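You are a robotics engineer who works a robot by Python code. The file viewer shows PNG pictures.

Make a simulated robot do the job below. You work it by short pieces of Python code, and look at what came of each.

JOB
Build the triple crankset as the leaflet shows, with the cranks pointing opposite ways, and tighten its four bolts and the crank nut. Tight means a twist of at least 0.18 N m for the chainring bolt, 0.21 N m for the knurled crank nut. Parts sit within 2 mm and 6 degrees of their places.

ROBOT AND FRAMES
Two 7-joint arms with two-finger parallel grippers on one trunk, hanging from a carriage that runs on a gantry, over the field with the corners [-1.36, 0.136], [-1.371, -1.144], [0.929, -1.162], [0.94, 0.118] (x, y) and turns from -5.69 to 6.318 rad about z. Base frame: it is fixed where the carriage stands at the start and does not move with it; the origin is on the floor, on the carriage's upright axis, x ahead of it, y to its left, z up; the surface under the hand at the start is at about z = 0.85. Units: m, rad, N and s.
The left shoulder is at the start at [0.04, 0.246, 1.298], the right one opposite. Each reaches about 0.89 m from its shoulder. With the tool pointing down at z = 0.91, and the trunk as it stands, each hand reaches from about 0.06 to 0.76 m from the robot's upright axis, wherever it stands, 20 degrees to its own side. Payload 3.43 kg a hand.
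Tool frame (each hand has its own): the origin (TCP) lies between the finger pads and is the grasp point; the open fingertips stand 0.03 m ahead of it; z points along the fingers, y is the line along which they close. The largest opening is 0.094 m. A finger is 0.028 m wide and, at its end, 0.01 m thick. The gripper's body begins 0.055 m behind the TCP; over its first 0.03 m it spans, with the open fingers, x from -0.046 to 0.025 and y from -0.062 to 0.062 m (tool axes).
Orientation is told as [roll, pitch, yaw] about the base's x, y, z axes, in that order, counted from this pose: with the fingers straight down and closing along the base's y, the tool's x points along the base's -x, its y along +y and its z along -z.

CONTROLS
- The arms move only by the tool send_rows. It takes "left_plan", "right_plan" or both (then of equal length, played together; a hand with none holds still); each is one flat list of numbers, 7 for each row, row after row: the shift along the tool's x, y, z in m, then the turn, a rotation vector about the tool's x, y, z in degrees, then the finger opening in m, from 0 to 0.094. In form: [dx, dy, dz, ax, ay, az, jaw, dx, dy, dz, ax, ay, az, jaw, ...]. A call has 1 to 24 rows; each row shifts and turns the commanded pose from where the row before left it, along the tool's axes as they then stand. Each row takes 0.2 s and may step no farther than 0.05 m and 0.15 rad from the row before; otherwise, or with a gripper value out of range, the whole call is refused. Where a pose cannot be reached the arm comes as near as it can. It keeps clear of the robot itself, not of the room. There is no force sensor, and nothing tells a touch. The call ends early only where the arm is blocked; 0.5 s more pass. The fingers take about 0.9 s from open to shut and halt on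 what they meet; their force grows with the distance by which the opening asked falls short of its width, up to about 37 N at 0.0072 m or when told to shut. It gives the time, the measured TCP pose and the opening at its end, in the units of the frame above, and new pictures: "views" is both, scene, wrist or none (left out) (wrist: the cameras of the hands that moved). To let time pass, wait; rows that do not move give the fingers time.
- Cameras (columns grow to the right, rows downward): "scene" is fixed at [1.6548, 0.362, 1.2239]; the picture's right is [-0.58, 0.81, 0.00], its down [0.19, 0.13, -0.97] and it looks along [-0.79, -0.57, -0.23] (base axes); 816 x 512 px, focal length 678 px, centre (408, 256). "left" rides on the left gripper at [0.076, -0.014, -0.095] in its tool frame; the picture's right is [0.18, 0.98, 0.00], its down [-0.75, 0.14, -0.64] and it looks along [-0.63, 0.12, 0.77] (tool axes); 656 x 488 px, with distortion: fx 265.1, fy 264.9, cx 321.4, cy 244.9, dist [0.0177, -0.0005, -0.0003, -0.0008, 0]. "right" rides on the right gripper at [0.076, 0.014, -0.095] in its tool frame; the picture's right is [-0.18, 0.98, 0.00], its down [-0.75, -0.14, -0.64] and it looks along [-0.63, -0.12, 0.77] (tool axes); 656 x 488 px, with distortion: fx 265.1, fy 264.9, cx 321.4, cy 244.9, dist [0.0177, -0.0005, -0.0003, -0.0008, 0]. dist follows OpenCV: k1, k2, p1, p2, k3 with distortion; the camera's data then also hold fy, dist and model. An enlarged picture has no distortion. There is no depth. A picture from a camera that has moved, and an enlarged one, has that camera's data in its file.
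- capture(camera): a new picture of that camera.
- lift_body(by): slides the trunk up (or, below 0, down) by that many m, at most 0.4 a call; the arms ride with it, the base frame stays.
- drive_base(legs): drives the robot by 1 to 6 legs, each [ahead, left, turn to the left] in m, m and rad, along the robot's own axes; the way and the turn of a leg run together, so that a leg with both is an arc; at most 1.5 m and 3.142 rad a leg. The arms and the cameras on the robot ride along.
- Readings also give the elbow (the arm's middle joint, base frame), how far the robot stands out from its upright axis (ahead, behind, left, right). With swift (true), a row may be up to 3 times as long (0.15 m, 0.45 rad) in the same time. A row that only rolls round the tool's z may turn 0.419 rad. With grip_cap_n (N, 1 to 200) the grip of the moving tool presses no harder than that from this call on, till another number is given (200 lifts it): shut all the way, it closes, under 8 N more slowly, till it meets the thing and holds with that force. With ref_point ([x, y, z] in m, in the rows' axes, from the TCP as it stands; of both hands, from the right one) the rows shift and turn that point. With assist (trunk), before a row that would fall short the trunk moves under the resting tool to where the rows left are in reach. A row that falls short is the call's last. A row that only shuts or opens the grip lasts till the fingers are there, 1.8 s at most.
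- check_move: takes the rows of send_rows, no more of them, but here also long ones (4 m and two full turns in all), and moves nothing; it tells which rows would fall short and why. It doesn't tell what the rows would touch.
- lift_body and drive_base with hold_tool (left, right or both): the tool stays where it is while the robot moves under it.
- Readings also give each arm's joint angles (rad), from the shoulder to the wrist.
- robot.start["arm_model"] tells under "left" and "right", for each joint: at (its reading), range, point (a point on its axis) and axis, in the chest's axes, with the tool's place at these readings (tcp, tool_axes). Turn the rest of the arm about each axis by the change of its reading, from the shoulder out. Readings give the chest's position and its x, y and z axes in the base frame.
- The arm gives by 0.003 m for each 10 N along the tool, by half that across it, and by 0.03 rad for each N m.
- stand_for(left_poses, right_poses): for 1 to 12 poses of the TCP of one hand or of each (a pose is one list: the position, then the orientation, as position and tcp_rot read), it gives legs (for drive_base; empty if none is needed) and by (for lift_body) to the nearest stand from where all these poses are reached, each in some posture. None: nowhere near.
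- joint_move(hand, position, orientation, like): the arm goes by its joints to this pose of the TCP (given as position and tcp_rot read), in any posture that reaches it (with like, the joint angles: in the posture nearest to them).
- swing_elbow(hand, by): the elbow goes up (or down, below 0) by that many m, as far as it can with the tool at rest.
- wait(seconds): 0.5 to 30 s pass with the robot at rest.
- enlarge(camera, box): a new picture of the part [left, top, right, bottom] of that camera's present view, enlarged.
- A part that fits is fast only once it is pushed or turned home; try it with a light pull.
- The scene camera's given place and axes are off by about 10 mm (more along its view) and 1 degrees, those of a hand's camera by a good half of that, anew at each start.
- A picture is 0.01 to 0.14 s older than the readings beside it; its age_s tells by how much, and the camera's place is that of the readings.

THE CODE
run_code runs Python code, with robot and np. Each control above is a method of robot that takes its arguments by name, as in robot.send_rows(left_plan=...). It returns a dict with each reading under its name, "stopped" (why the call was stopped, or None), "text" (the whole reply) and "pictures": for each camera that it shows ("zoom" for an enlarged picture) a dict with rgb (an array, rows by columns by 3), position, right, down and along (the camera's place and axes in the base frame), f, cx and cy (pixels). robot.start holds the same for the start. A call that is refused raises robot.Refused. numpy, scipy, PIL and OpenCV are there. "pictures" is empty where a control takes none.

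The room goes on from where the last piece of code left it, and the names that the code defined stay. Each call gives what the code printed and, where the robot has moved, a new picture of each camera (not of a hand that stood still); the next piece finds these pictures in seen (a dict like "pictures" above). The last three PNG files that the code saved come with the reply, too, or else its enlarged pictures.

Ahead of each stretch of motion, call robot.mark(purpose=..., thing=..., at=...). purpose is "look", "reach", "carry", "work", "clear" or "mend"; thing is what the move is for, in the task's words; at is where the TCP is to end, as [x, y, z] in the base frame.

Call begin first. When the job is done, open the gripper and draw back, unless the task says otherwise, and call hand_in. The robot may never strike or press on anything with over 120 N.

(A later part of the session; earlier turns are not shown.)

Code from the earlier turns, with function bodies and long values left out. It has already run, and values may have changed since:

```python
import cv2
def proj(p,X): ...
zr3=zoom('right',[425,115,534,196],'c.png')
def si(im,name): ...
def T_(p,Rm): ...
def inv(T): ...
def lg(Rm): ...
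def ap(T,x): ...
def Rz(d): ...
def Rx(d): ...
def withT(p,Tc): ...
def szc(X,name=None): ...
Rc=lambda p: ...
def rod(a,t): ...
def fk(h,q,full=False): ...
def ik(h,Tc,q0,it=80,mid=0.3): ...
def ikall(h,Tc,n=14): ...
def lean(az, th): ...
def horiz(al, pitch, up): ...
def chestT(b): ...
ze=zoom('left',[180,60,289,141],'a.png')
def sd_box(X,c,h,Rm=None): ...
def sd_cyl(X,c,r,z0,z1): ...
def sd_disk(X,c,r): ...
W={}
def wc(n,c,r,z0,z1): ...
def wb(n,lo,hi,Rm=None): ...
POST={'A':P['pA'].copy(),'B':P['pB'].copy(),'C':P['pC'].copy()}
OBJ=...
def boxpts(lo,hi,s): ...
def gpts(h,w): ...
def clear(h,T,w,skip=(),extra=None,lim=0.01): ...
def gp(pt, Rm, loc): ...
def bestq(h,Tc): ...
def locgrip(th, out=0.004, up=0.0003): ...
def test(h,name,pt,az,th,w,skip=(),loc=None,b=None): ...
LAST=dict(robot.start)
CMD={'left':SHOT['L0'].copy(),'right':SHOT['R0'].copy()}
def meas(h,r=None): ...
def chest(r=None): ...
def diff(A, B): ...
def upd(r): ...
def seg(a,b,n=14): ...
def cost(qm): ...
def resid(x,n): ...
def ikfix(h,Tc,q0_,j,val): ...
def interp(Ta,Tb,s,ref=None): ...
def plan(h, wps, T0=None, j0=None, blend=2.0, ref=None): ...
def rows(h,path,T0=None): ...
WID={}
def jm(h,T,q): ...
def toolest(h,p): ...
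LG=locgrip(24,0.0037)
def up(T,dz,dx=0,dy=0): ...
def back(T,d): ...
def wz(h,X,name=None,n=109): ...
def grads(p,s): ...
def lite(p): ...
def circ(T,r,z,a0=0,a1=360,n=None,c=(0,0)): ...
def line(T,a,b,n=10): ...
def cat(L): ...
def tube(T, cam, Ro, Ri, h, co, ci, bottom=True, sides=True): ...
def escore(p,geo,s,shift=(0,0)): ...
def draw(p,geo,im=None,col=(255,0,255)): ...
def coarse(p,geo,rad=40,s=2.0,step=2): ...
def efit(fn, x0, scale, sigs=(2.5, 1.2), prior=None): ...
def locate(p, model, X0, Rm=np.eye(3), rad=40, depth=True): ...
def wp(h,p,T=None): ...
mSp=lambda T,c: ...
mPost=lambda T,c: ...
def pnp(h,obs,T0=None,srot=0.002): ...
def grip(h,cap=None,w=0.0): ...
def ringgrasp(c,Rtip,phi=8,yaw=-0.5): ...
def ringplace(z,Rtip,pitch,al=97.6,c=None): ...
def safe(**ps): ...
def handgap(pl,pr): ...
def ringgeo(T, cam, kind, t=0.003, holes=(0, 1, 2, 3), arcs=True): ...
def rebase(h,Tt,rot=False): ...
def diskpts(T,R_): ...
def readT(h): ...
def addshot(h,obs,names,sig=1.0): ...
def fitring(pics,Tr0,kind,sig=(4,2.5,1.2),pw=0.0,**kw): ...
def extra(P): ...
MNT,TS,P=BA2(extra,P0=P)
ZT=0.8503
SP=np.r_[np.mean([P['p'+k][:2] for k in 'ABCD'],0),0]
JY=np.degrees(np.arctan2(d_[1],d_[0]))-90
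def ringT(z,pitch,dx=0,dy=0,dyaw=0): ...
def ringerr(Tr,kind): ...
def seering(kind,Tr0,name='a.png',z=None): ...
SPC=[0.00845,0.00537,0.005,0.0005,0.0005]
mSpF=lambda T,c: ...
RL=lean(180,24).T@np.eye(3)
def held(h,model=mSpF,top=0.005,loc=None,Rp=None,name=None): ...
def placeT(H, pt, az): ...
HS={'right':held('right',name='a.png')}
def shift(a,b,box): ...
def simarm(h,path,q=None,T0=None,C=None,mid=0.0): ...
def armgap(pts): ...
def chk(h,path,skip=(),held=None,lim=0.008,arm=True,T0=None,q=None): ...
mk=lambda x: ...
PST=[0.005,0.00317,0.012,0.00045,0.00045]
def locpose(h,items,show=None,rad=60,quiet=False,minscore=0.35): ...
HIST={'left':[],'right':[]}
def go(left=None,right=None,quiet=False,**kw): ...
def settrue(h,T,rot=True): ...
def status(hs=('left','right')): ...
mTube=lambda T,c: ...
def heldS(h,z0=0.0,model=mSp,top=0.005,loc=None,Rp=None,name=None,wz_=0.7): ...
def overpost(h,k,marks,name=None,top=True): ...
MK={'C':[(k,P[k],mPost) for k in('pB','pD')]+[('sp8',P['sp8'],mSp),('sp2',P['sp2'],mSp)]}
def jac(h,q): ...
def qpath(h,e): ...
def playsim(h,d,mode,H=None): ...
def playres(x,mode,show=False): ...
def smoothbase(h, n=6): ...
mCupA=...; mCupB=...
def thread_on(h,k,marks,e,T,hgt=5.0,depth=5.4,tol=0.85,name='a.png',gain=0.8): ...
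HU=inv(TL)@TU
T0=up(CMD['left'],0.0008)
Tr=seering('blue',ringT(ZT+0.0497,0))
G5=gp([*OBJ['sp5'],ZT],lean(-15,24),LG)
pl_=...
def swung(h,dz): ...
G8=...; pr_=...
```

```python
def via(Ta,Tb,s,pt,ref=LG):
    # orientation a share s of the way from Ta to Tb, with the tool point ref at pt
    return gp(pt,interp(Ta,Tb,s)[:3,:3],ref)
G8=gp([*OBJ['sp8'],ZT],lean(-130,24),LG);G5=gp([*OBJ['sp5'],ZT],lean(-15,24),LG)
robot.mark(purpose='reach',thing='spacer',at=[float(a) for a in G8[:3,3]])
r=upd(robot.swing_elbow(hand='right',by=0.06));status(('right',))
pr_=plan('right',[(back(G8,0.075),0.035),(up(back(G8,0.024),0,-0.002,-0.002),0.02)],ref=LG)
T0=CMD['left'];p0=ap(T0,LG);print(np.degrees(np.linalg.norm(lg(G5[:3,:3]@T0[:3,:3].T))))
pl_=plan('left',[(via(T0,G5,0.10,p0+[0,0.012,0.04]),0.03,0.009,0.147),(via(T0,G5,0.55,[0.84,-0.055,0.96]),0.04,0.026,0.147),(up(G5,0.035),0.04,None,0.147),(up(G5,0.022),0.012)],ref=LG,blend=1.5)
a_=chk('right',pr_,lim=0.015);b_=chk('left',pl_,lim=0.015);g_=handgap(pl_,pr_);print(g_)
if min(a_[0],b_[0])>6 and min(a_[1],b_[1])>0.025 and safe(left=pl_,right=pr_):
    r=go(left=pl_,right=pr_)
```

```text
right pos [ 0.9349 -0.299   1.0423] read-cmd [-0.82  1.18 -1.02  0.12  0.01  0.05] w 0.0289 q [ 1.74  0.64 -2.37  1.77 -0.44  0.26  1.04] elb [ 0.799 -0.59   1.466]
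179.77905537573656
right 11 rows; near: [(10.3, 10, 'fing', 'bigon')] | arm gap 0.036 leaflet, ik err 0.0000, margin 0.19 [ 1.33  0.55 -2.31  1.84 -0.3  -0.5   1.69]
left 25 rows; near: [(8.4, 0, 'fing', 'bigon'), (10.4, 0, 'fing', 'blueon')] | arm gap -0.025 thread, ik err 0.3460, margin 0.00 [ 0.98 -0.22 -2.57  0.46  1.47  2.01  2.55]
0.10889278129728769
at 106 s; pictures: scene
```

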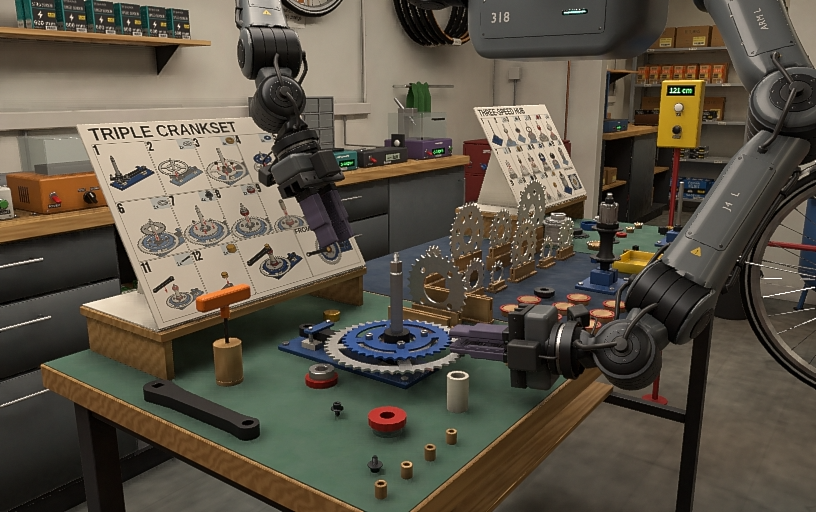

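```python
def jrot(h,Tb,qh,s,q0=None):
    q0=np.array(LAST[h+'_joint angles'] if q0 is None else q0);C=chest();q1,e,m=ik(h,inv(C)@Tb,qh,mid=0.05)
    return (C@fk(h,q0+(q1-q0)*s))[:3,:3]
qh=[1.2,0.2,-2.1,1.5,-1.1,0.1,-0.5]
pl_=plan('left',[(gp(p0+[0,0.012,0.04],jrot('left',G5,qh,0.10),LG),0.03,0.009,0.147),(gp([0.84,-0.055,0.955],jrot('left',G5,qh,0.55),LG),0.04,0.026,0.147),(up(G5,0.035),0.04,None,0.147),(up(G5,0.022),0.012)],ref=LG,blend=1.5)
b_=chk('left',pl_,lim=0.015);g_=handgap(pl_,pr_);print(g_)
if min(a_[0],b_[0])>6 and min(a_[1],b_[1])>0.025 and b_[2]<0.002 and safe(left=pl_,right=pr_):
    r=go(left=pl_,right=pr_)
    MK['sp8']=[('sp8',P['sp8'],mSp),('sp4',P['sp4'],mSp),('cupA',P['cupA'],mCupA),('pA',P['pA'],mPost),('pD',P['pD'],mPost),('pC',P['pC'],mPost)]
    TR,obs=locpose('right',MK['sp8'],'a.png',rad=50)
    mPeg=lambda T,c:cat([circ(T,0.0039,0),circ(T,0.0066,-0.003)])
    q_=wp('left',wz('left',P['sp5'],n=200),readT('left'));si(draw(q_,cat([mSp(T_(P['sp5'],np.eye(3)),q_['position'])]+[mPeg(T_(P[k],np.eye(3)),None) for k in('a2','a3')])),'b.png')
```

```text
left 26 rows; near: [(9.2, 0, 'fing', 'bigon'), (11.0, 0, 'fing', 'blueon')] | arm gap 0.072 table, ik err 0.0001, margin 0.00 [ 1.52 -0.01 -2.57  1.61 -0.68  0.33 -0.25]
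0.10889278129728769
left pos [ 0.772  -0.0597  0.9055] read-cmd [-1.05 -0.68 -0.06  0.03 -0.02  0.48] w 0.0258 q [ 1.35  0.16 -2.27  1.56 -1.01  0.18 -0.43] elb [0.837 0.119 1.346]
right pos [ 0.8584 -0.2605  0.9053] read-cmd [ 1.72  1.33  0.04  0.21  0.1  -0.35] w 0.0289 q [ 1.2   0.63 -2.13  1.83 -0.39 -0.52  1.58] elb [ 0.773 -0.584  1.318]
  sp8 [-0.6  0.1 -0.9] 0.74;  sp4 [-0.4  0.3 -0.1] 0.8;  cupA [ 5.6 -0.7  7.5] 0.19;  pA [-0.7 -4.6 -7.3] 0.3;  pD [-0.3  0.1 -0.3] 0.75;  pC [  2.   -9.5 -10.1] 0.39;drop [1.23 1.71 4.67 7.02]
res [0.21 0.15 0.13] true-cmd [ 1.78  0.84  0.36  0.17  0.15 -0.23] true-read [ 0.06 -0.49  0.32]
at 113 s; pictures: scene, right, left, a.png, b.png
```

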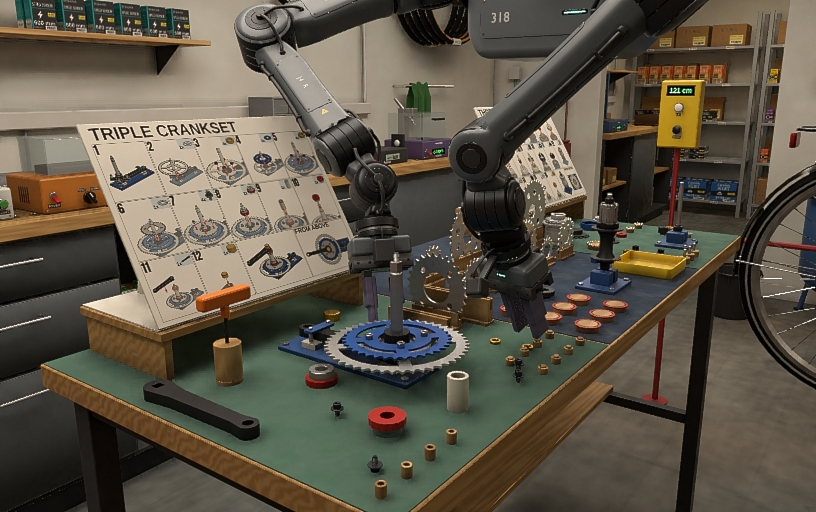

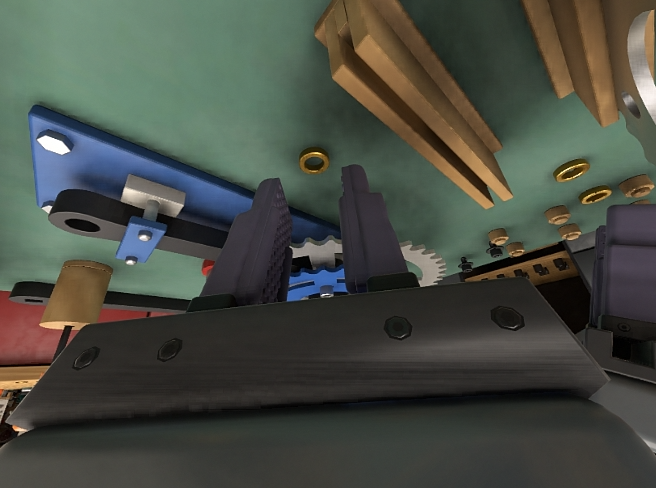

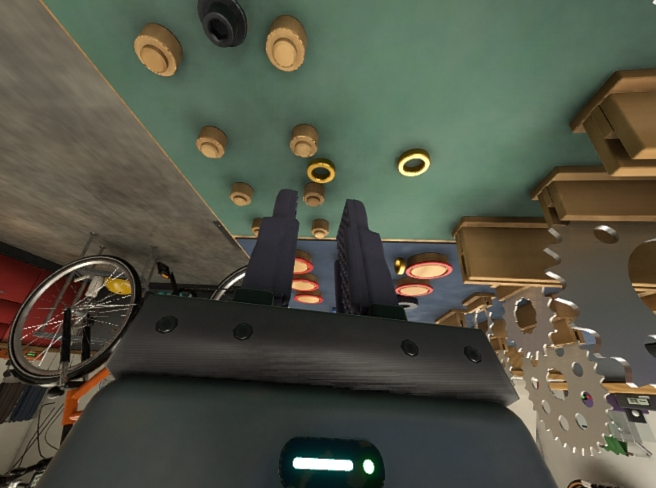

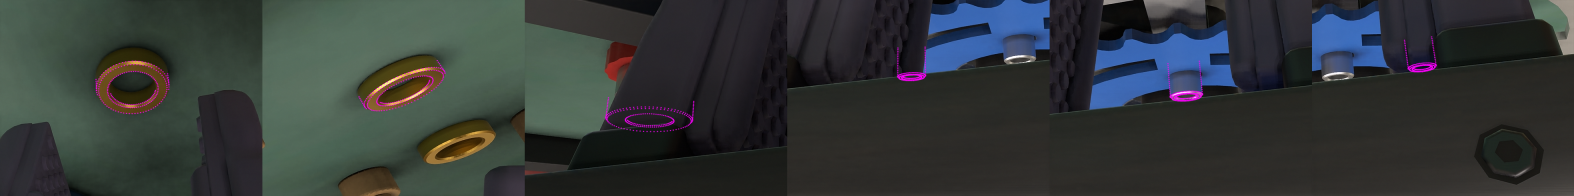

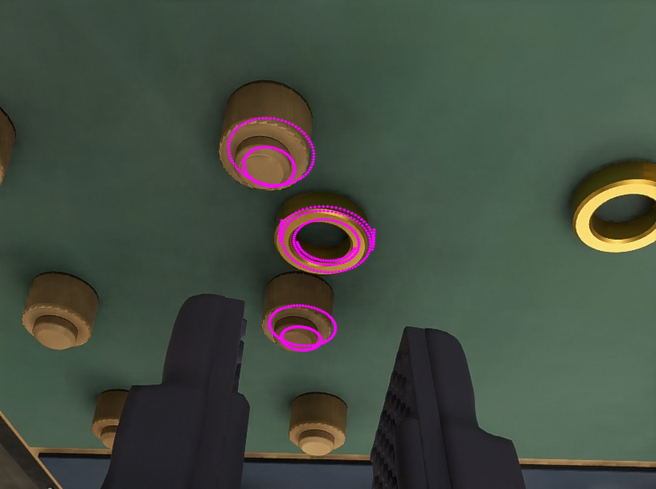

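```python
settrue('right',TR)
MK['sp5']=[('sp5',P['sp5'],mSp),('sp4',P['sp4'],mSp)]
TL,obs=locpose('left',MK['sp5'],None,rad=40)
q_=wp('left',obs[0][0],TL);uv,X,s=locate(q_,mSp,P['sp5'],rad=10);print('size check',((X-P['sp5'])*1000).round(2))
settrue('left',TL)
pr_=plan('right',[(back(G8,0.012),0.008),(G8,0.005,0.025)],blend=1)
pl_=plan('left',[(up(G5,0.013),0.008,0.024),(G5,0.004)],blend=1)
o=simarm('right',pr_)
for pts in(o[0][3],o[-1][3]):
    X=pts[3]+(pts[4]-pts[3])*np.linspace(0,1,11)[:,None];print(W['leaflet'](X).round(3))
chk('left',pl_,('table','sp5'));chk('right',pr_,('table','sp8'))
si(np.zeros((8,8,3),np.uint8),'a.png')
```

```text
sp5 [0.1 1.3 0.2] 0.85;  sp4 [0.2 1.5 0.1] 0.91;res [0.05 0.05] true-cmd [-0.28 -1.72  0.14 -0.02  0.    0.45] true-read [ 0.77 -1.03  0.2 ]
size check [ 0.31 -0.06  0.35]
[0.135 0.113 0.094 0.08  0.074 0.079 0.089 0.1   0.11  0.12  0.13 ]
[0.121 0.099 0.082 0.072 0.072 0.081 0.09  0.1   0.109 0.119 0.128]
left 6 rows; near: [(4.6, 5, 'fing', 'pega2'), (6.4, 5, 'fing', 'pega3'), (6.6, 5, 'fing', 'nuba2'), (7.6, 5, 'fing', 'nuba3')] | arm gap 0.078 thread, ik err 0.0000, margin 0.27 [ 1.31  0.13 -2.29  1.48 -0.99  0.18 -0.47]
right 5 rows; near: [(7.4, 4, 'fing', 'bigon')] | arm gap 0.011 leaflet, ik err 0.0000, margin 0.44 [ 1.16  0.58 -2.13  1.74 -0.36 -0.5   1.56]
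at 113 s; pictures: a.png
```

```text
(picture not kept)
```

```python
def armgap(pts):
    s=np.linspace(0,1,12)[:,None];X=np.vstack([pts[a]+(pts[b]-pts[a])*s for a,b in((1,3),(3,4),(4,5))])
    rad=np.r_[np.full(10,0.05),0.06,0.065,0.065,0.06,0.05,np.full(6,0.042),0.05,0.06,0.06,np.full(12,0.06)]
    d={n:(W[n](X)-rad).min() for n in('leaflet','cogs','hub2','keyhandle','thread','table')};n=min(d,key=d.get);return d[n],n
r=go(left=pl_,right=pr_,quiet=True)
def graspErr(h,n,G,marks):
    T,obs=locpose(h,marks,None,rad=30,quiet=True)
    q_=wp(h,obs[0][0],T);uv,X,s=locate(q_,mSp,P[n],rad=12);T2=up(T,*((P[n]-X)*0.4)[[2,0,1]]);settrue(h,T2,False)
    e=RL.T@(ap(inv(T2),P[n])-(LG+RL[:,2]*0.005))*1000;print(h,n,'spacer in the jaws: inward, side, up',e.round(2),'size check',((X-P[n])*1000).round(2));return e
eL=graspErr('left','sp5',G5,MK['sp5']);eR=graspErr('right','sp8',G8,[('sp8',P['sp8'],mSp),('sp4',P['sp4'],mSp),('sp5',P['sp5'],mSp)])
okg=lambda e:-1.2<e[0]<2.0 and abs(e[1])<2 and e[2]-0.45*e[0]>-1.0
print(okg(eL),okg(eR))
if okg(eL) and okg(eR):
    r=go(left=[(CMD['left'].copy(),0.0)],right=[(CMD['right'].copy(),0.0)],grip_cap_n=16);WID['left']=WID['right']=0.017;W.pop('sp5');W.pop('sp8')
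    HS['left']=heldS('left',z0=eL[2]/1000,name='a.png');HS['right']=heldS('right',z0=eR[2]/1000,name='b.png')
else: si(np.zeros((8,8,3),np.uint8),'a.png')
```

```text
res [0.08 0.08] true-cmd [-0.76  0.12  0.28  0.28 -0.26  0.05] true-read [ 1.73 -0.24  0.61]
left sp5 spacer in the jaws: inward, side, up [-0.87  0.07  0.05] size check [ 0.47 -0.09  0.44]
res [0.07 0.07] true-cmd [-1.63  0.67  1.43  0.15  0.03  0.25] true-read [-0.42  0.14  0.59]
right sp8 spacer in the jaws: inward, side, up [ 0.18 -1.7  -1.07] size check [-0.58 -0.49  0.53]
True False
at 114 s; pictures: scene, right, left, a.png
```

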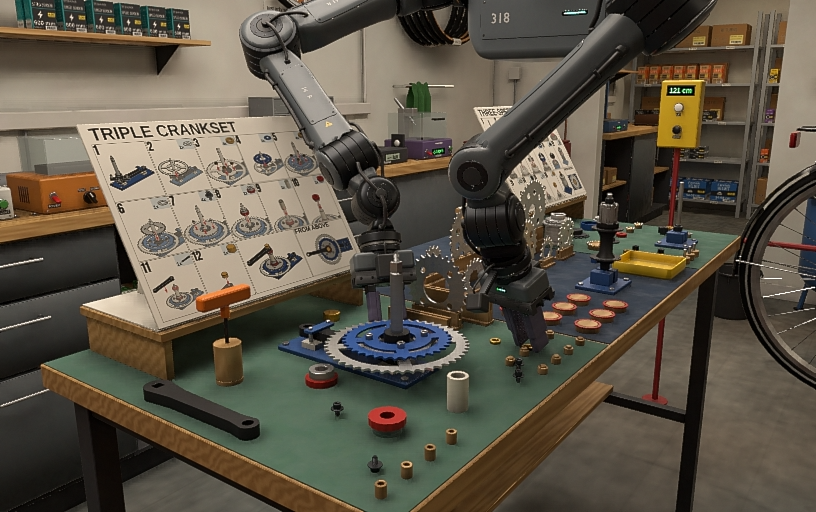

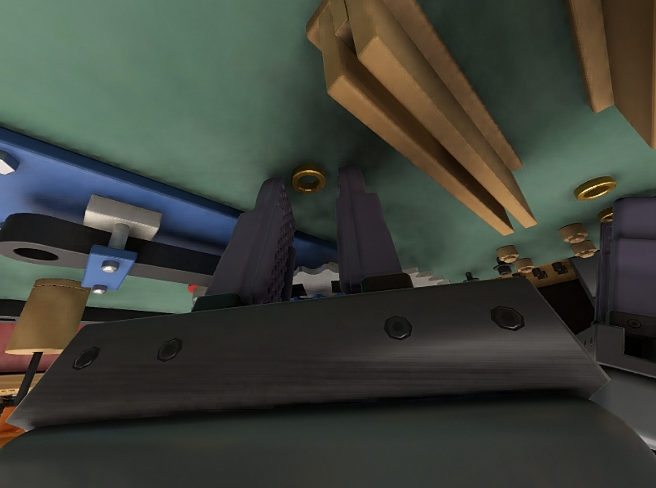

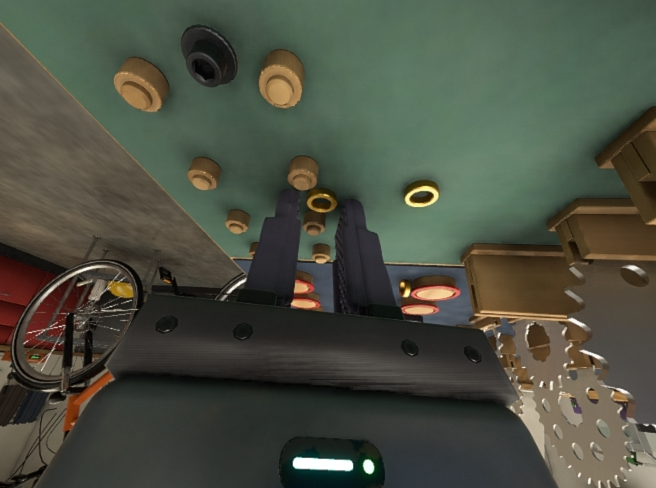

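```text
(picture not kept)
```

```python
T1=T_(G8[:3,3],CMD['right'][:3,:3])
r=go(left=[(CMD['left'].copy(),0.021),(CMD['left'].copy(),0.0)],right=[(T1,0.022),(T1,0.0)],grip_cap_n=16);WID['left']=WID['right']=0.017;W.pop('sp5');W.pop('sp8')
HS['left']=heldS('left',z0=0.0,name='a.png');HS['right']=heldS('right',z0=0.0,name='b.png',wz_=0.4)
for h in CMD:smoothbase(h)
TpR=placeT(HS['right'],POST['D']+[0,0,0.014],-132);TpL=placeT(HS['left'],POST['B']+[0,0,0.014],50)
pr_=plan('right',[(back(CMD['right'],0.045),0.02),(up(back(CMD['right'],0.06),0.035,0.01,0.01),0.03),(up(back(TpR,0.01),0.018),0.03),(up(TpR,0.008),0.012),(TpR,0.006)],ref=LG)
TwL=gp([0.99,-0.085,0.975],TpL[:3,:3],LG)
pl_=plan('left',[(up(CMD['left'],0.03),0.015),(gp([0.84,-0.05,0.95],lean(10,24),LG),0.04),(TwL,0.04)],ref=LG)
a_=chk('right',pr_,('table',),lim=0.012);b_=chk('left',pl_,('table',),lim=0.012);g_=handgap(pl_,pr_);print(g_,handgap([(TpL,0.017)],[(TpR,0.017)]))
```

```text
left pos [ 0.7707 -0.0585  0.8834] read-cmd [-1.49  0.25 -0.44  0.33 -0.29  0.07] w 0.0159 q [ 1.3   0.15 -2.26  1.49 -1.02  0.15 -0.47] elb [0.832 0.116 1.325]
right pos [ 0.8641 -0.2532  0.8833] read-cmd [-0.64 -0.82 -0.    0.21  0.08 -0.28] w 0.0159 q [ 1.17  0.58 -2.14  1.74 -0.35 -0.5   1.57] elb [ 0.779 -0.569  1.306]
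held: size-based [-1.14 -0.05  0.37] used [-0.78 -0.01  0.11] score 0.73
held: size-based [ 0.53 -0.13  0.07] used [ 0.56 -0.13  0.04] score 0.7
right 12 rows; near: [(7.5, 2, 'fing', 'bigon'), (9.1, 10, 'fing', 'spindle'), (10.2, 11, 'fing', 'postD')] | arm gap 0.030 leaflet, ik err 0.0000, margin 0.43 [ 1.29  0.45 -2.01  1.7  -0.61 -0.45  1.79]
left 13 rows; near: [(3.1, 0, 'fing', 'pega2'), (3.4, 0, 'fing', 'nuba2'), (7.8, 0, 'fing', 'pega3'), (9.0, 0, 'fing', 'nuba3')] | arm gap 0.080 thread, ik err 0.0000, margin 0.31 [ 1.41  0.27 -1.92  1.09 -1.08  0.46  0.17]
0.06844911843646484 0.03283750241673858
at 116 s; pictures: scene, right, left, a.png, b.png
```

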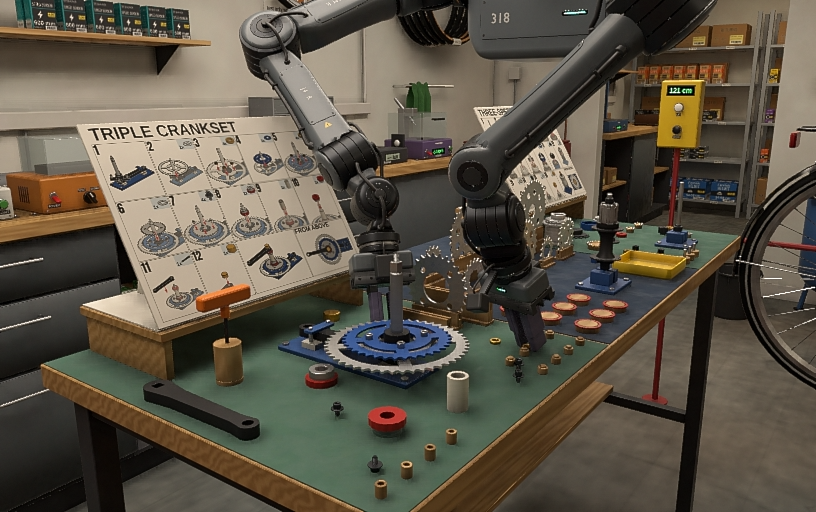

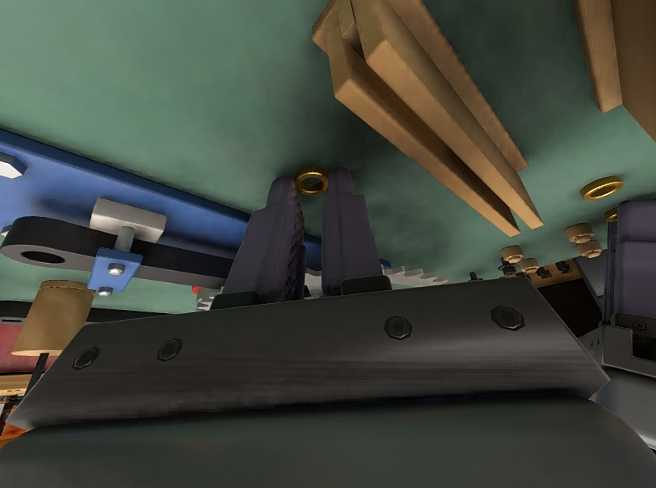

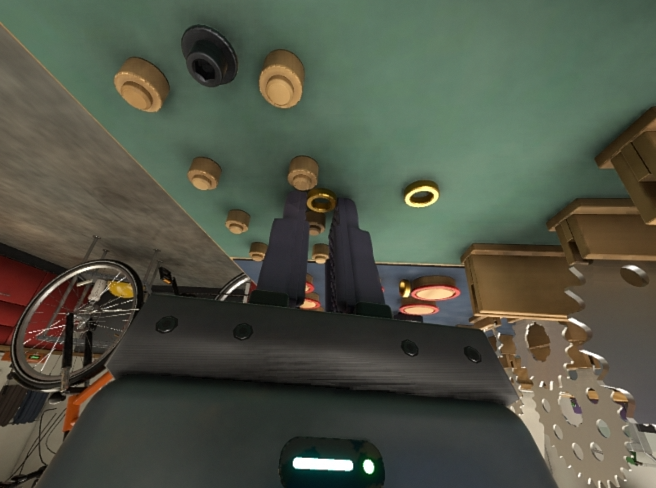

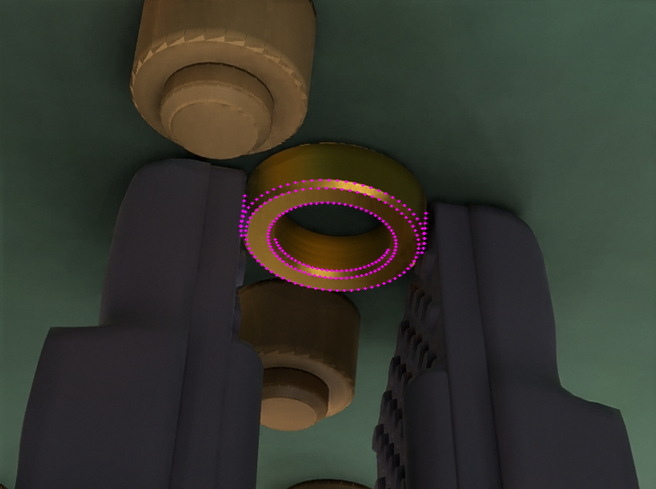

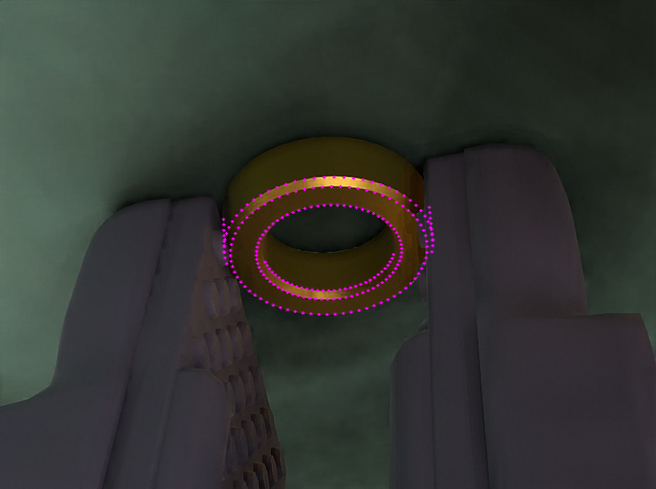

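```python
pl_=plan('left',[(up(CMD['left'],0.03),0.015),(gp([0.84,-0.05,0.95],lean(10,24),LG),0.04),(gp([0.975,-0.10,0.96],lean(45,24),LG),0.04),(up(TpL,0.022,0.004,0.004),0.025),(up(TpL,0.008),0.012),(TpL,0.006)],ref=LG)
b_=chk('left',pl_,('table',),lim=0.012);g_=handgap(pl_,pr_);print(g_)
if g_>0.025 and safe(left=pl_,right=pr_):
    robot.mark(purpose='carry',thing='spacers',at=[float(a) for a in TpR[:3,3]])
    r=go(left=pl_,right=pr_)
    MK['D']=[(k,P[k],mPost) for k in('pA','pC')]+[('sp4',P['sp4'],mSp),('cupA',P['cupA'],mCupA),('cupB',P['cupB'],mCupB)]
    MK['B']=[('pC',P['pC'],mPost),('pA',P['pA'],mPost),('sp4',P['sp4'],mSp),('cupA',P['cupA'],mCupA)]
    TR,obs=locpose('right',[('pD',P['pD'],mPost)]+MK['D'],'a.png',rad=45);eR=(ap(TR,HS['right'][:3,3])-POST['D'])*1000;print(eR)
    TL,obs=locpose('left',[('pB',P['pB'],mPost)]+MK['B'],'b.png',rad=45);eL=(ap(TL,HS['left'][:3,3])-POST['B'])*1000;print(eL)
```

```text
left 17 rows; near: [(3.2, 0, 'fing', 'pega2'), (3.5, 0, 'fing', 'nuba2'), (7.3, 15, 'fing', 'spindle'), (7.8, 0, 'fing', 'pega3'), (9.0, 0, 'fing', 'nuba3'), (10.0, 16, 'fing', 'postB'), (11.8, 15, 'fing', 'thread')] | arm gap 0.080 thread, ik err 0.0000, margin 0.31 [ 1.29  0.08 -1.96  0.88 -1.01  0.45  0.17]
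0.03229829370847015
left pos [ 0.9807 -0.1368  0.9506] read-cmd [-0.7   2.26 -0.11  0.43  0.14 -0.24] w 0.0159 q [ 1.28  0.08 -1.93  0.86 -1.04  0.43  0.15] elb [0.833 0.084 1.33 ]
right pos [ 0.9238 -0.1974  0.9492] read-cmd [ 0.26 -0.78 -1.31 -0.09 -0.2   0.16] w 0.0159 q [ 1.28  0.45 -2.    1.7  -0.61 -0.45  1.78] elb [ 0.813 -0.528  1.336]
  pD [-0.   0.3  0.4] 0.51;  pA [-1.  -1.6 -3.7] 0.2;  pC [-0.1  0.4  0.4] 0.77;  cupA [ 1.2 -2.6 -1.6] 0.14;  cupB [ 0.6 -3.1 -3.2] 0.27;res [0. 0.] true-cmd [ 0.36 -0.55 -1.25 -0.09 -0.2   0.2 ] true-read [0.1  0.23 0.07]
[ 0.446  -0.5892 12.7583]
  pB [-0.  -0.1  0.2] 0.56;  pC [ 0.2 -0.3  0.2] 0.77;  pA [ 2.3 -1.1 -0.7] 0.33;  sp4 [ 0.6 -0.6  0.3] 0.91;  cupA [-0.7  0.4  0.2] 0.32;res [0.03 0.02 0.01] true-cmd [ 0.07  1.91  0.32  0.49  0.12 -0.27] true-read [ 0.77 -0.36  0.42]
[ 0.0038  2.1529 14.3081]
at 119 s; pictures: scene, right, left, a.png, b.png
```

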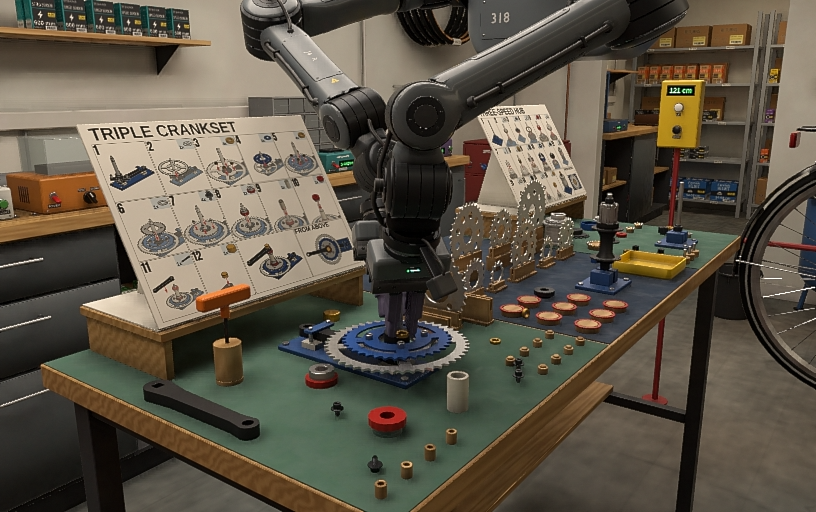

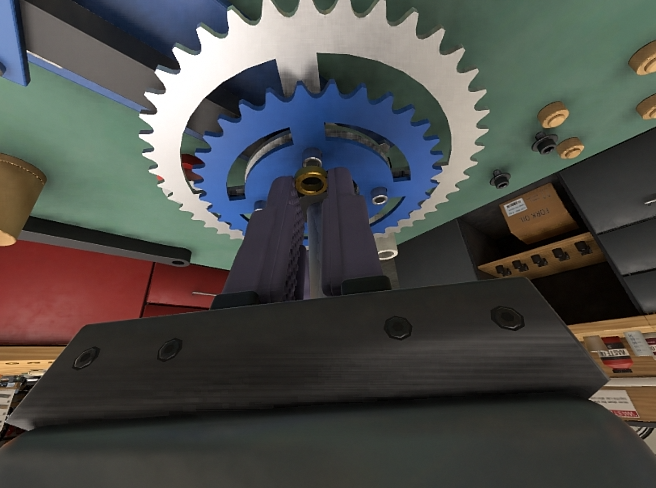

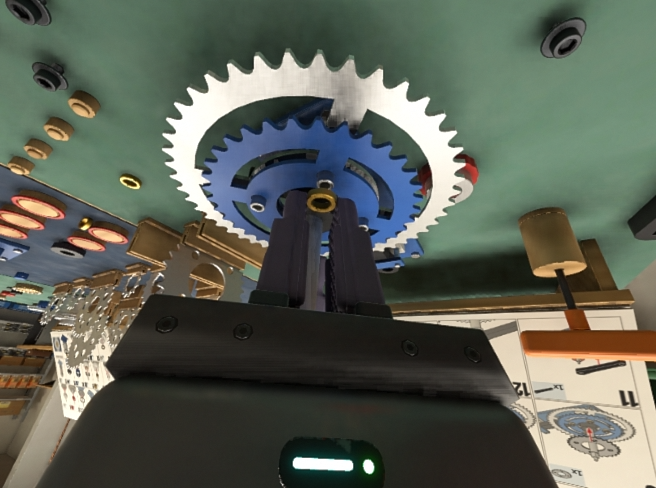

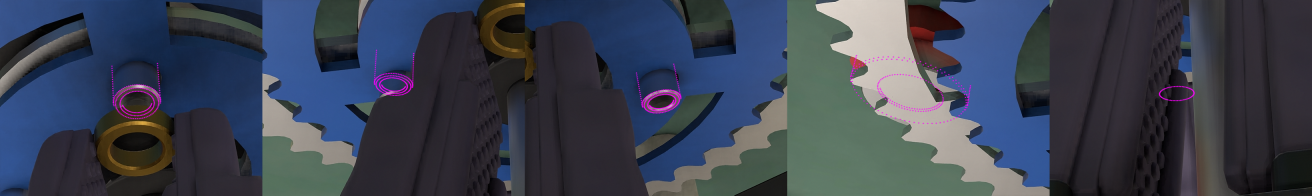

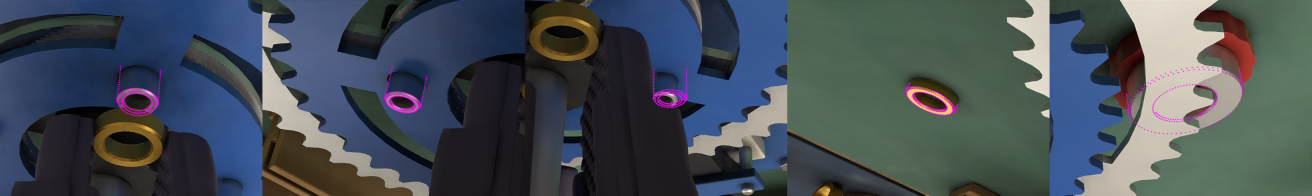

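```python
TBLUE=Tr.copy()
def lm(geo,X0):
    X0=np.array(X0);return X0,(lambda T,c:(geo[0]+T[:3,3]-X0,geo[1]))
def slotend(Tring,ang,side,Ri,Ro,hw,z,span=16):
    # Tring: z up at the top face; spoke along azimuth ang; side +1/-1
    Tq=Tring@T_([0,0,z],Rz(ang));a=lambda R:np.degrees(np.arcsin(hw/R))
    pi=[np.sqrt(Ri**2-hw**2),side*hw,0];po=[np.sqrt(Ro**2-hw**2),side*hw,0]
    g=cat([line(Tq,pi,po,20),circ(Tq,Ri,0,side*a(Ri),side*(a(Ri)+span),n=14),circ(Tq,Ro,0,side*a(Ro),side*(a(Ro)+span),n=14)])
    return lm(g,ap(Tq,(np.array(pi)+po)/2))
TBL=T_(TBLUE[:3,3]*[1,1,0]+[0,0,ZT+0.0511],Rz(JY+0.11))
pics=[];
for h,T_h,angs in(('right',TR,(225,)),('left',TL,(45,))):
    for a0 in angs:
        for ang,side in((a0,1),(a0,-1),(a0+90,-1),(a0-90,1)):
            X0,m=slotend(TBL,ang,side,0.047,0.0575,0.008,0);pics.append((wp(h,wz(h,X0),T_h),ang,side))
f=lambda x:[(p,slotend(TBL,ang,side,x[0],x[1],x[2],x[3])[1](T_(slotend(TBL,ang,side,x[0],x[1],x[2],x[3])[0],np.eye(3)),None)) for p,ang,side in pics]
x,s=efit(f,[0.047,0.0575,0.008,0],[2e-4]*4,sigs=(4,2,1.2));print(x*1000,s/8);SLOT=x
si(cv2.resize(np.vstack([np.hstack([draw(p,g) for p,g in f(x)[i:i+4]]) for i in(0,4)]),None,fx=0.5,fy=0.5,interpolation=cv2.INTER_AREA),'a.png')
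```

```text
[46.812  57.0912  7.9554 -0.256 ] 0.838671178062718
at 119 s; pictures: a.png
```

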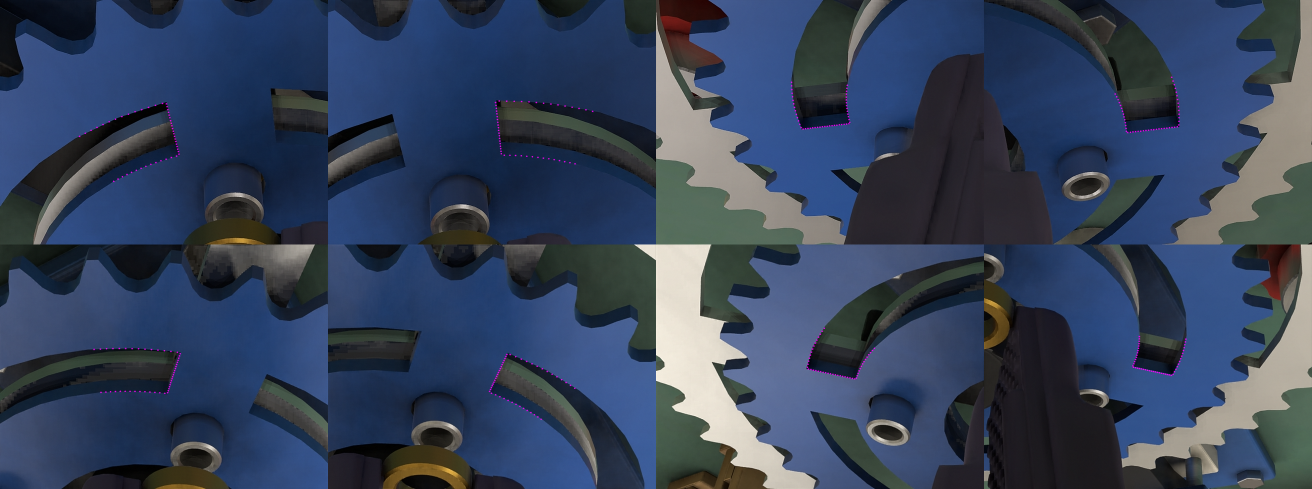

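```python
AZ={'A':315,'B':45,'C':135,'D':225}
def slotmarks(k):
    a0=AZ[k];return [('slot',)+slotend(TBL,ang,side,*SLOT) for ang,side in((a0,1),(a0,-1),(a0+90,-1),(a0-90,1))]
MK['D']=[('pC',P['pC'],mPost)]+slotmarks('D');MK['B']=[('pC',P['pC'],mPost),('sp4',P['sp4'],mSp)]+slotmarks('B')
PST[2]=0.0065
TR,obs=locpose('right',[('pD',P['pD'],mPost)]+MK['D'],None,rad=20);eR=(ap(TR,HS['right'][:3,3])-POST['D'])*1000;print(eR)
TL,obs=locpose('left',[('pB',P['pB'],mPost)]+MK['B'],None,rad=20);eL=(ap(TL,HS['left'][:3,3])-POST['B'])*1000;print(eL)
HIST['right'][-1]['true']=TR.copy();HIST['left'][-1]['true']=TL.copy()
ps={}
for h,T_h,e in(('right',TR,eR),('left',TL,eL)):
    rebase(h,T_h,False);dz=-(e[2]-7.0)/1000;T1=up(CMD[h],dz,-e[0]*0.0008,-e[1]*0.0008);ps[h]=plan(h,[(up(T1,-dz*0.6),0.004),(T1,0.003)],blend=1)
r=go(**ps,quiet=True)
TR,eR=overpost('right','D',MK['D']);TL,eL=overpost('left','B',MK['B'])
TR,eR=thread_on('right','D',MK['D'],eR,TR,name='a.png');TL,eL=thread_on('left','B',MK['B'],eL,TL,name='b.png')
```

```text
pD [-0.   0.3  0.4] 0.51;  pC [-0.1  0.4  0.4] 0.8;  slot [-0.1  0.4  0.3] 0.91;  slot [-0.1  0.4  0.3] 0.61;  slot [0.  0.4 0.5] 0.97;  slot [-0.1  0.5  0.5] 0.87;res [0.07 0.06 0.03 0.05 0.06 0.06] true-cmd [ 0.4  -0.59 -1.28 -0.1  -0.18  0.21] true-read [0.15 0.19 0.03]
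[ 0.4827 -0.6355 12.7249]
  pB [-0.  -0.1  0.2] 0.56;  pC [ 0.2 -0.3  0.2] 0.79;  sp4 [ 0.6 -0.6  0.3] 0.91;  slot [-0.  -0.2  0.3] 0.78;  slot [-0.1 -0.1  0.3] 0.86;  slot [ 0.2 -0.3  0.3] 0.97;  slot [-0.2  0.1  0. ] 0.96;res [0.01 0.03 0.03 0.03 0.05 0.12 0.08] true-cmd [ 0.08  1.93  0.35  0.44  0.12 -0.28] true-read [ 0.78 -0.33  0.45]
[ 0.0167  2.1599 14.3356]
res [0.07 0.06 0.05 0.01 0.09] true-cmd [-0.87  0.07  1.07 -0.06 -0.14  0.2 ] true-read [0.68 0.06 0.39]
right held top - post D [-0.79 -0.03  8.07]
res [0.05 0.04 0.25 0.14 0.01 0.05] true-cmd [ 0.73 -1.24 -0.48  0.31  0.11 -0.31] true-read [0.18 0.08 0.12]
left held top - post B [ 0.73 -0.87  6.52]
res [0.09 0.02 0.02 0.03 0.08] true-cmd [ 0.9   0.24  0.26 -0.1  -0.19  0.22] true-read [0.45 0.3  0.55]
right held top - post D [ 0.53  0.2  -0.14]
res [0.07 0.03 0.23 0.14 0.02 0.03] true-cmd [ 0.34  0.78  0.02  0.32  0.1  -0.29] true-read [0.66 0.49 0.63]
left held top - post B [0.49 0.61 6.55]
res [0.07 0.06 0.31 0.14 0.05 0.1 ] true-cmd [-0.4  -0.7   0.91  0.47 -0.05 -0.26] true-read [0.42 0.7  1.01]
left held top - post B [-0.08 -0.33  0.5 ]
at 124 s; pictures: scene, right, left, a.png, b.png
```

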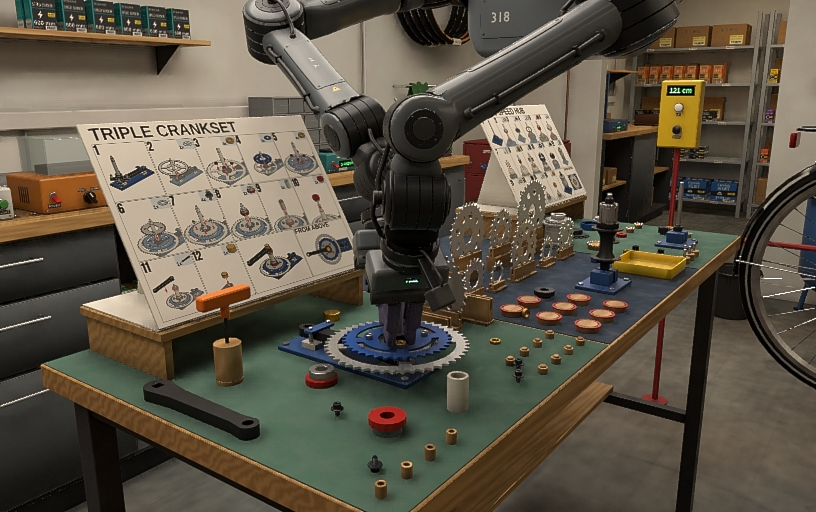

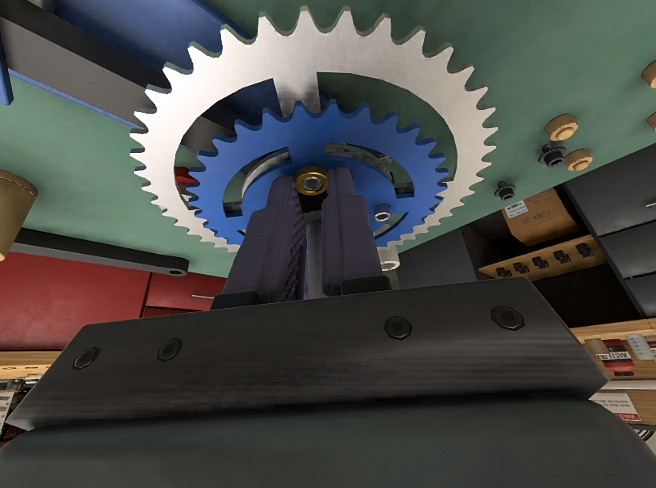

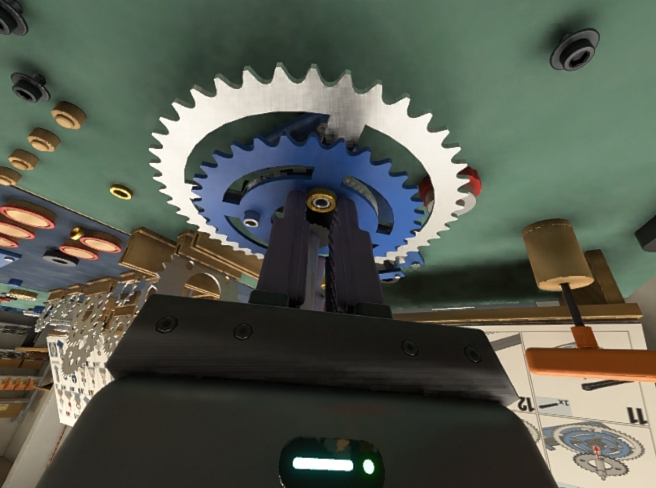

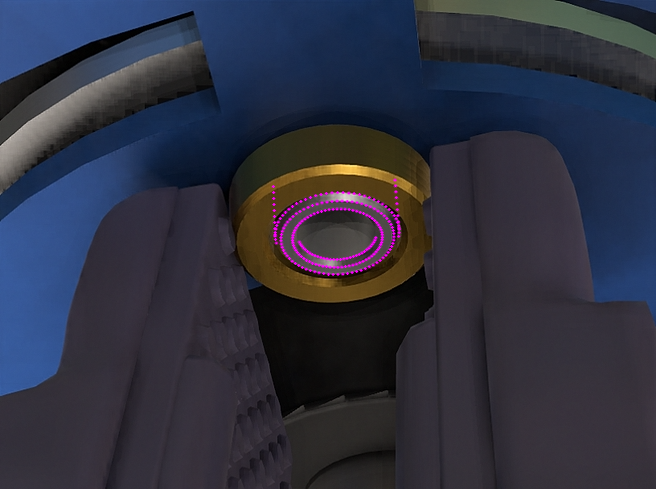

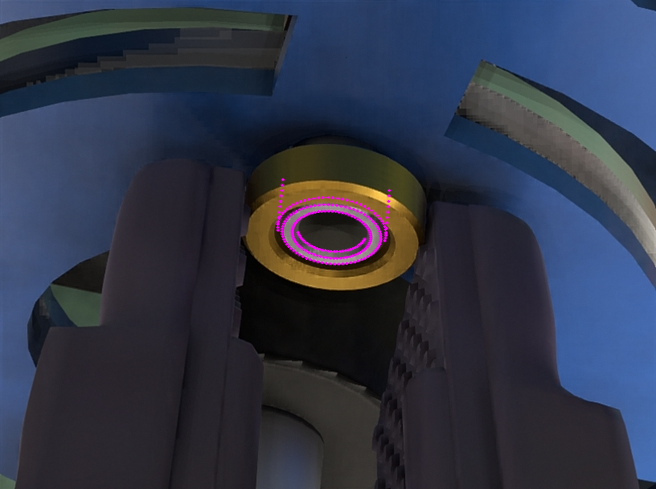

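```python
s6=szc([0.641,-0.124,0.859]);l6=withT(ze,TS['L0']@MNT['left']);r6=withT(zr3,TS['R0']@MNT['right'])
def spacer2(T,cam):
    # T at the middle; draws the face that looks at the camera
    s=np.sign(ap(inv(T),cam)[2]);F=T@T_([0,0,0.0025*s],np.eye(3) if s>0 else Rx(180));return tube(F,cam,*SPC)
mk6=lambda x:T_(np.array([0.641,-0.1237,0.8588])+x[:3],Rz(np.degrees(x[3]))@Rx(-90+np.degrees(x[4])))
best=None
for y0 in(-0.2,0,0.2):
    x,s=efit(lambda x:[(p,spacer2(mk6(x),p['position'])) for p in(s6,l6,r6)],[0,0,0,y0,0],[3e-4]*3+[0.05]*2,sigs=(4,2,1.2))
    if best is None or s>best[1]:best=(x,s)
x,s=best;T6=mk6(x);print(T6,np.degrees(x[3:]),s)
def crop(p,X,im,n=90,f=3):
    u,v=proj(p,X)[0].astype(int);im=cv2.copyMakeBorder(im,n,n,n,n,cv2.BORDER_CONSTANT);return cv2.resize(im[v:v+2*n,u:u+2*n],None,fx=f,fy=f,interpolation=cv2.INTER_CUBIC)
si(np.hstack([crop(p,T6[:3,3],draw(p,spacer2(T6,p['position'])),70,2.5) for p in(s6,l6,r6)]),'a.png')
for h in CMD:smoothbase(h);WID[h]=0
LV=locgrip(45,0.0,0.0)
G6=gp(T6[:3,3]+[0,0,-0.0042]+0.0008*T6[:3,2],lean(90+np.degrees(x[3]),45),LV);G4=gp([*OBJ['sp4'],ZT],lean(-35,24),LG)
print(clear('left',G6,0.024,('sp6',)),bestq('left',inv(chest())@G6))
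TL0=CMD['left'].copy();TR0=CMD['right'].copy()
qh=[0.4,1.0,-1.5,2.1,-0.3,-0.4,0.3]
pl_=[(TL0,0.024)]*3+plan('left',[(back(TL0,0.03),0.015),(gp([0.93,-0.07,0.975],jrot('left',G6,qh,0.25),LG),0.04),(gp([0.70,-0.07,0.945],jrot('left',G6,qh,0.85),LG),0.042,0.028),(back(up(G6,0.012),0.02),0.025)],j0=0.024,ref=LG)
pr_=[(TR0,0.024)]*3+plan('right',[(back(TR0,0.03),0.015),(gp([0.865,-0.195,0.985],lean(-90,24),LG),0.014,None,0.08),(up(G4,0.075,0.03,0.0),0.014,0.030,0.1),(up(G4,0.02),0.02)],j0=0.024,ref=LG)
a_=chk('right',pr_,lim=0.015);b_=chk('left',pl_,lim=0.015);g_=handgap(pl_,pr_);print(g_)
```

```text
[[ 0.9758  0.0013  0.2185  0.6415]
 [-0.2185  0.0057  0.9758 -0.1239]
 [ 0.     -1.      0.0058  0.859 ]
 [ 0.      0.      0.      1.    ]] [-12.6182   0.3333] 2.1790759922290786
[(np.float64(-1.0), 'fing', 'red0'), (np.float64(4.5), 'fing', 'table'), (np.float64(6.4), 'fing', 'red1')] (array([ 0.3175,  0.8177, -1.3948,  1.8947, -0.5657, -0.1977,  0.2194]), np.float64(0.6185418106427236))
right 29 rows; near: [(0.9, 0, 'fing', 'postD'), (1.6, 0, 'fing', 'blueon'), (3.9, 0, 'fing', 'hub'), (8.2, 0, 'fing', 'spindle'), (9.5, 0, 'fing', 'bigon'), (12.7, 0, 'fing', 'spider'), (12.7, 0, 'fing', 'thread')] | arm gap 0.062 thread, ik err 0.0000, margin 0.28 [ 1.35  0.01 -2.29  1.48 -0.63  0.2   0.54]
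left 19 rows; near: [(0.9, 0, 'fing', 'postB'), (2.0, 0, 'fing', 'blueon'), (3.5, 0, 'fing', 'hub'), (6.3, 0, 'fing', 'spindle'), (9.9, 0, 'fing', 'bigon'), (10.8, 0, 'fing', 'thread'), (13.1, 0, 'fing', 'spider')] | arm gap 0.084 thread, ik err 0.0000, margin 0.39 [ 0.67  0.88 -1.8   2.   -0.38 -0.15  0.38]
0.03199029776163046
at 124 s; pictures: a.png
```

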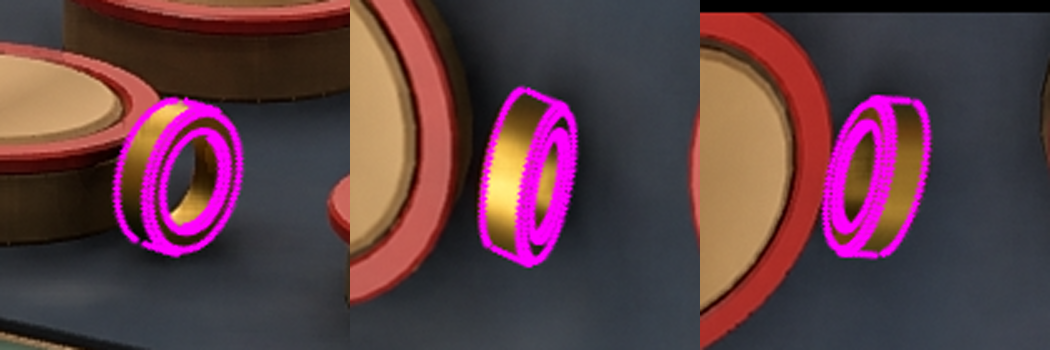

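```python
s7=szc([0.641,-0.13,0.86])
for c0,pp in(((0.6395,-0.1497),(s7,l6)),((0.639,-0.0828),(s7,l6,r6))):
    x,s=efit(lambda x:[(p,cat([circ(T_(x[:3],np.eye(3)),x[3],0),circ(T_(x[:3],np.eye(3)),x[4],0)])) for p in pp],[*c0,0.8628,0.0215,0.0178],[3e-4]*5,sigs=(4,2,1.2));print(x,x[2]-ZT,s)
    if c0[1]<-0.1:xr0=x
    else:xr1=x
wc('red0',xr0[:2],xr0[3]+0.0003,0,xr0[2]-ZT);wc('red1',xr1[:2],xr1[3]+0.0003,0,xr1[2]-ZT)
si(np.hstack([crop(p,xr0[:3],draw(p,cat([circ(T_(xr0[:3],np.eye(3)),xr0[3],0),circ(T_(xr0[:3],np.eye(3)),xr0[4],0)])),130,2) for p in(s7,l6)]),'a.png')
for th_,dz,dy in((45,0.0035,0.001),(50,0.004,0.0012),(50,0.0035,0.0015),(53,0.004,0.0012)):
    for az in(77.4,83):
        G=gp(T6[:3,3]+[0,0,-dz]+dy*T6[:3,2],lean(az,th_),[0.014,0,0.03]);print(th_,dz,dy,az,clear('left',G,0.018,('sp6',),lim=0.02)[:5])
```

```text
[ 0.6363 -0.1491  0.8619  0.0204  0.0186] 0.011590301838805384 1.376168277066916
[ 0.6384 -0.0835  0.8619  0.0213  0.0177] 0.01161830554679344 2.3456633979492985
45 0.0035 0.001 77.4 [(np.float64(1.0), 'fing', 'red0'), (np.float64(5.2), 'fing', 'table'), (np.float64(6.9), 'fing', 'red1')]
45 0.0035 0.001 83 [(np.float64(0.6), 'fing', 'red0'), (np.float64(5.2), 'fing', 'table'), (np.float64(7.6), 'fing', 'red1'), (np.float64(19.2), 'cam', 'red2')]
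50 0.004 0.0012 77.4 [(np.float64(1.7), 'fing', 'red0'), (np.float64(4.7), 'fing', 'table'), (np.float64(5.0), 'fing', 'red1'), (np.float64(10.2), 'cam', 'red2'), (np.float64(18.3), 'cam', 'table')]
50 0.004 0.0012 83 [(np.float64(1.1), 'fing', 'red0'), (np.float64(4.7), 'fing', 'table'), (np.float64(5.6), 'fing', 'red1'), (np.float64(8.6), 'cam', 'red2'), (np.float64(18.3), 'cam', 'table')]
50 0.0035 0.0015 77.4 [(np.float64(2.2), 'fing', 'red0'), (np.float64(5.2), 'fing', 'red1'), (np.float64(5.2), 'fing', 'table'), (np.float64(10.8), 'cam', 'red2'), (np.float64(18.8), 'cam', 'table')]
50 0.0035 0.0015 83 [(np.float64(1.7), 'fing', 'red0'), (np.float64(5.2), 'fing', 'table'), (np.float64(5.8), 'fing', 'red1'), (np.float64(9.2), 'cam', 'red2'), (np.float64(18.8), 'cam', 'table')]
53 0.004 0.0012 77.4 [(np.float64(2.2), 'fing', 'red0'), (np.float64(4.1), 'fing', 'red1'), (np.float64(4.7), 'fing', 'table'), (np.float64(5.8), 'cam', 'red2'), (np.float64(9.9), 'cam', 'table')]
53 0.004 0.0012 83 [(np.float64(1.6), 'fing', 'red0'), (np.float64(4.7), 'cam', 'red2'), (np.float64(4.7), 'fing', 'red1'), (np.float64(4.7), 'fing', 'table'), (np.float64(9.9), 'cam', 'table')]
at 124 s; pictures: a.png
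```

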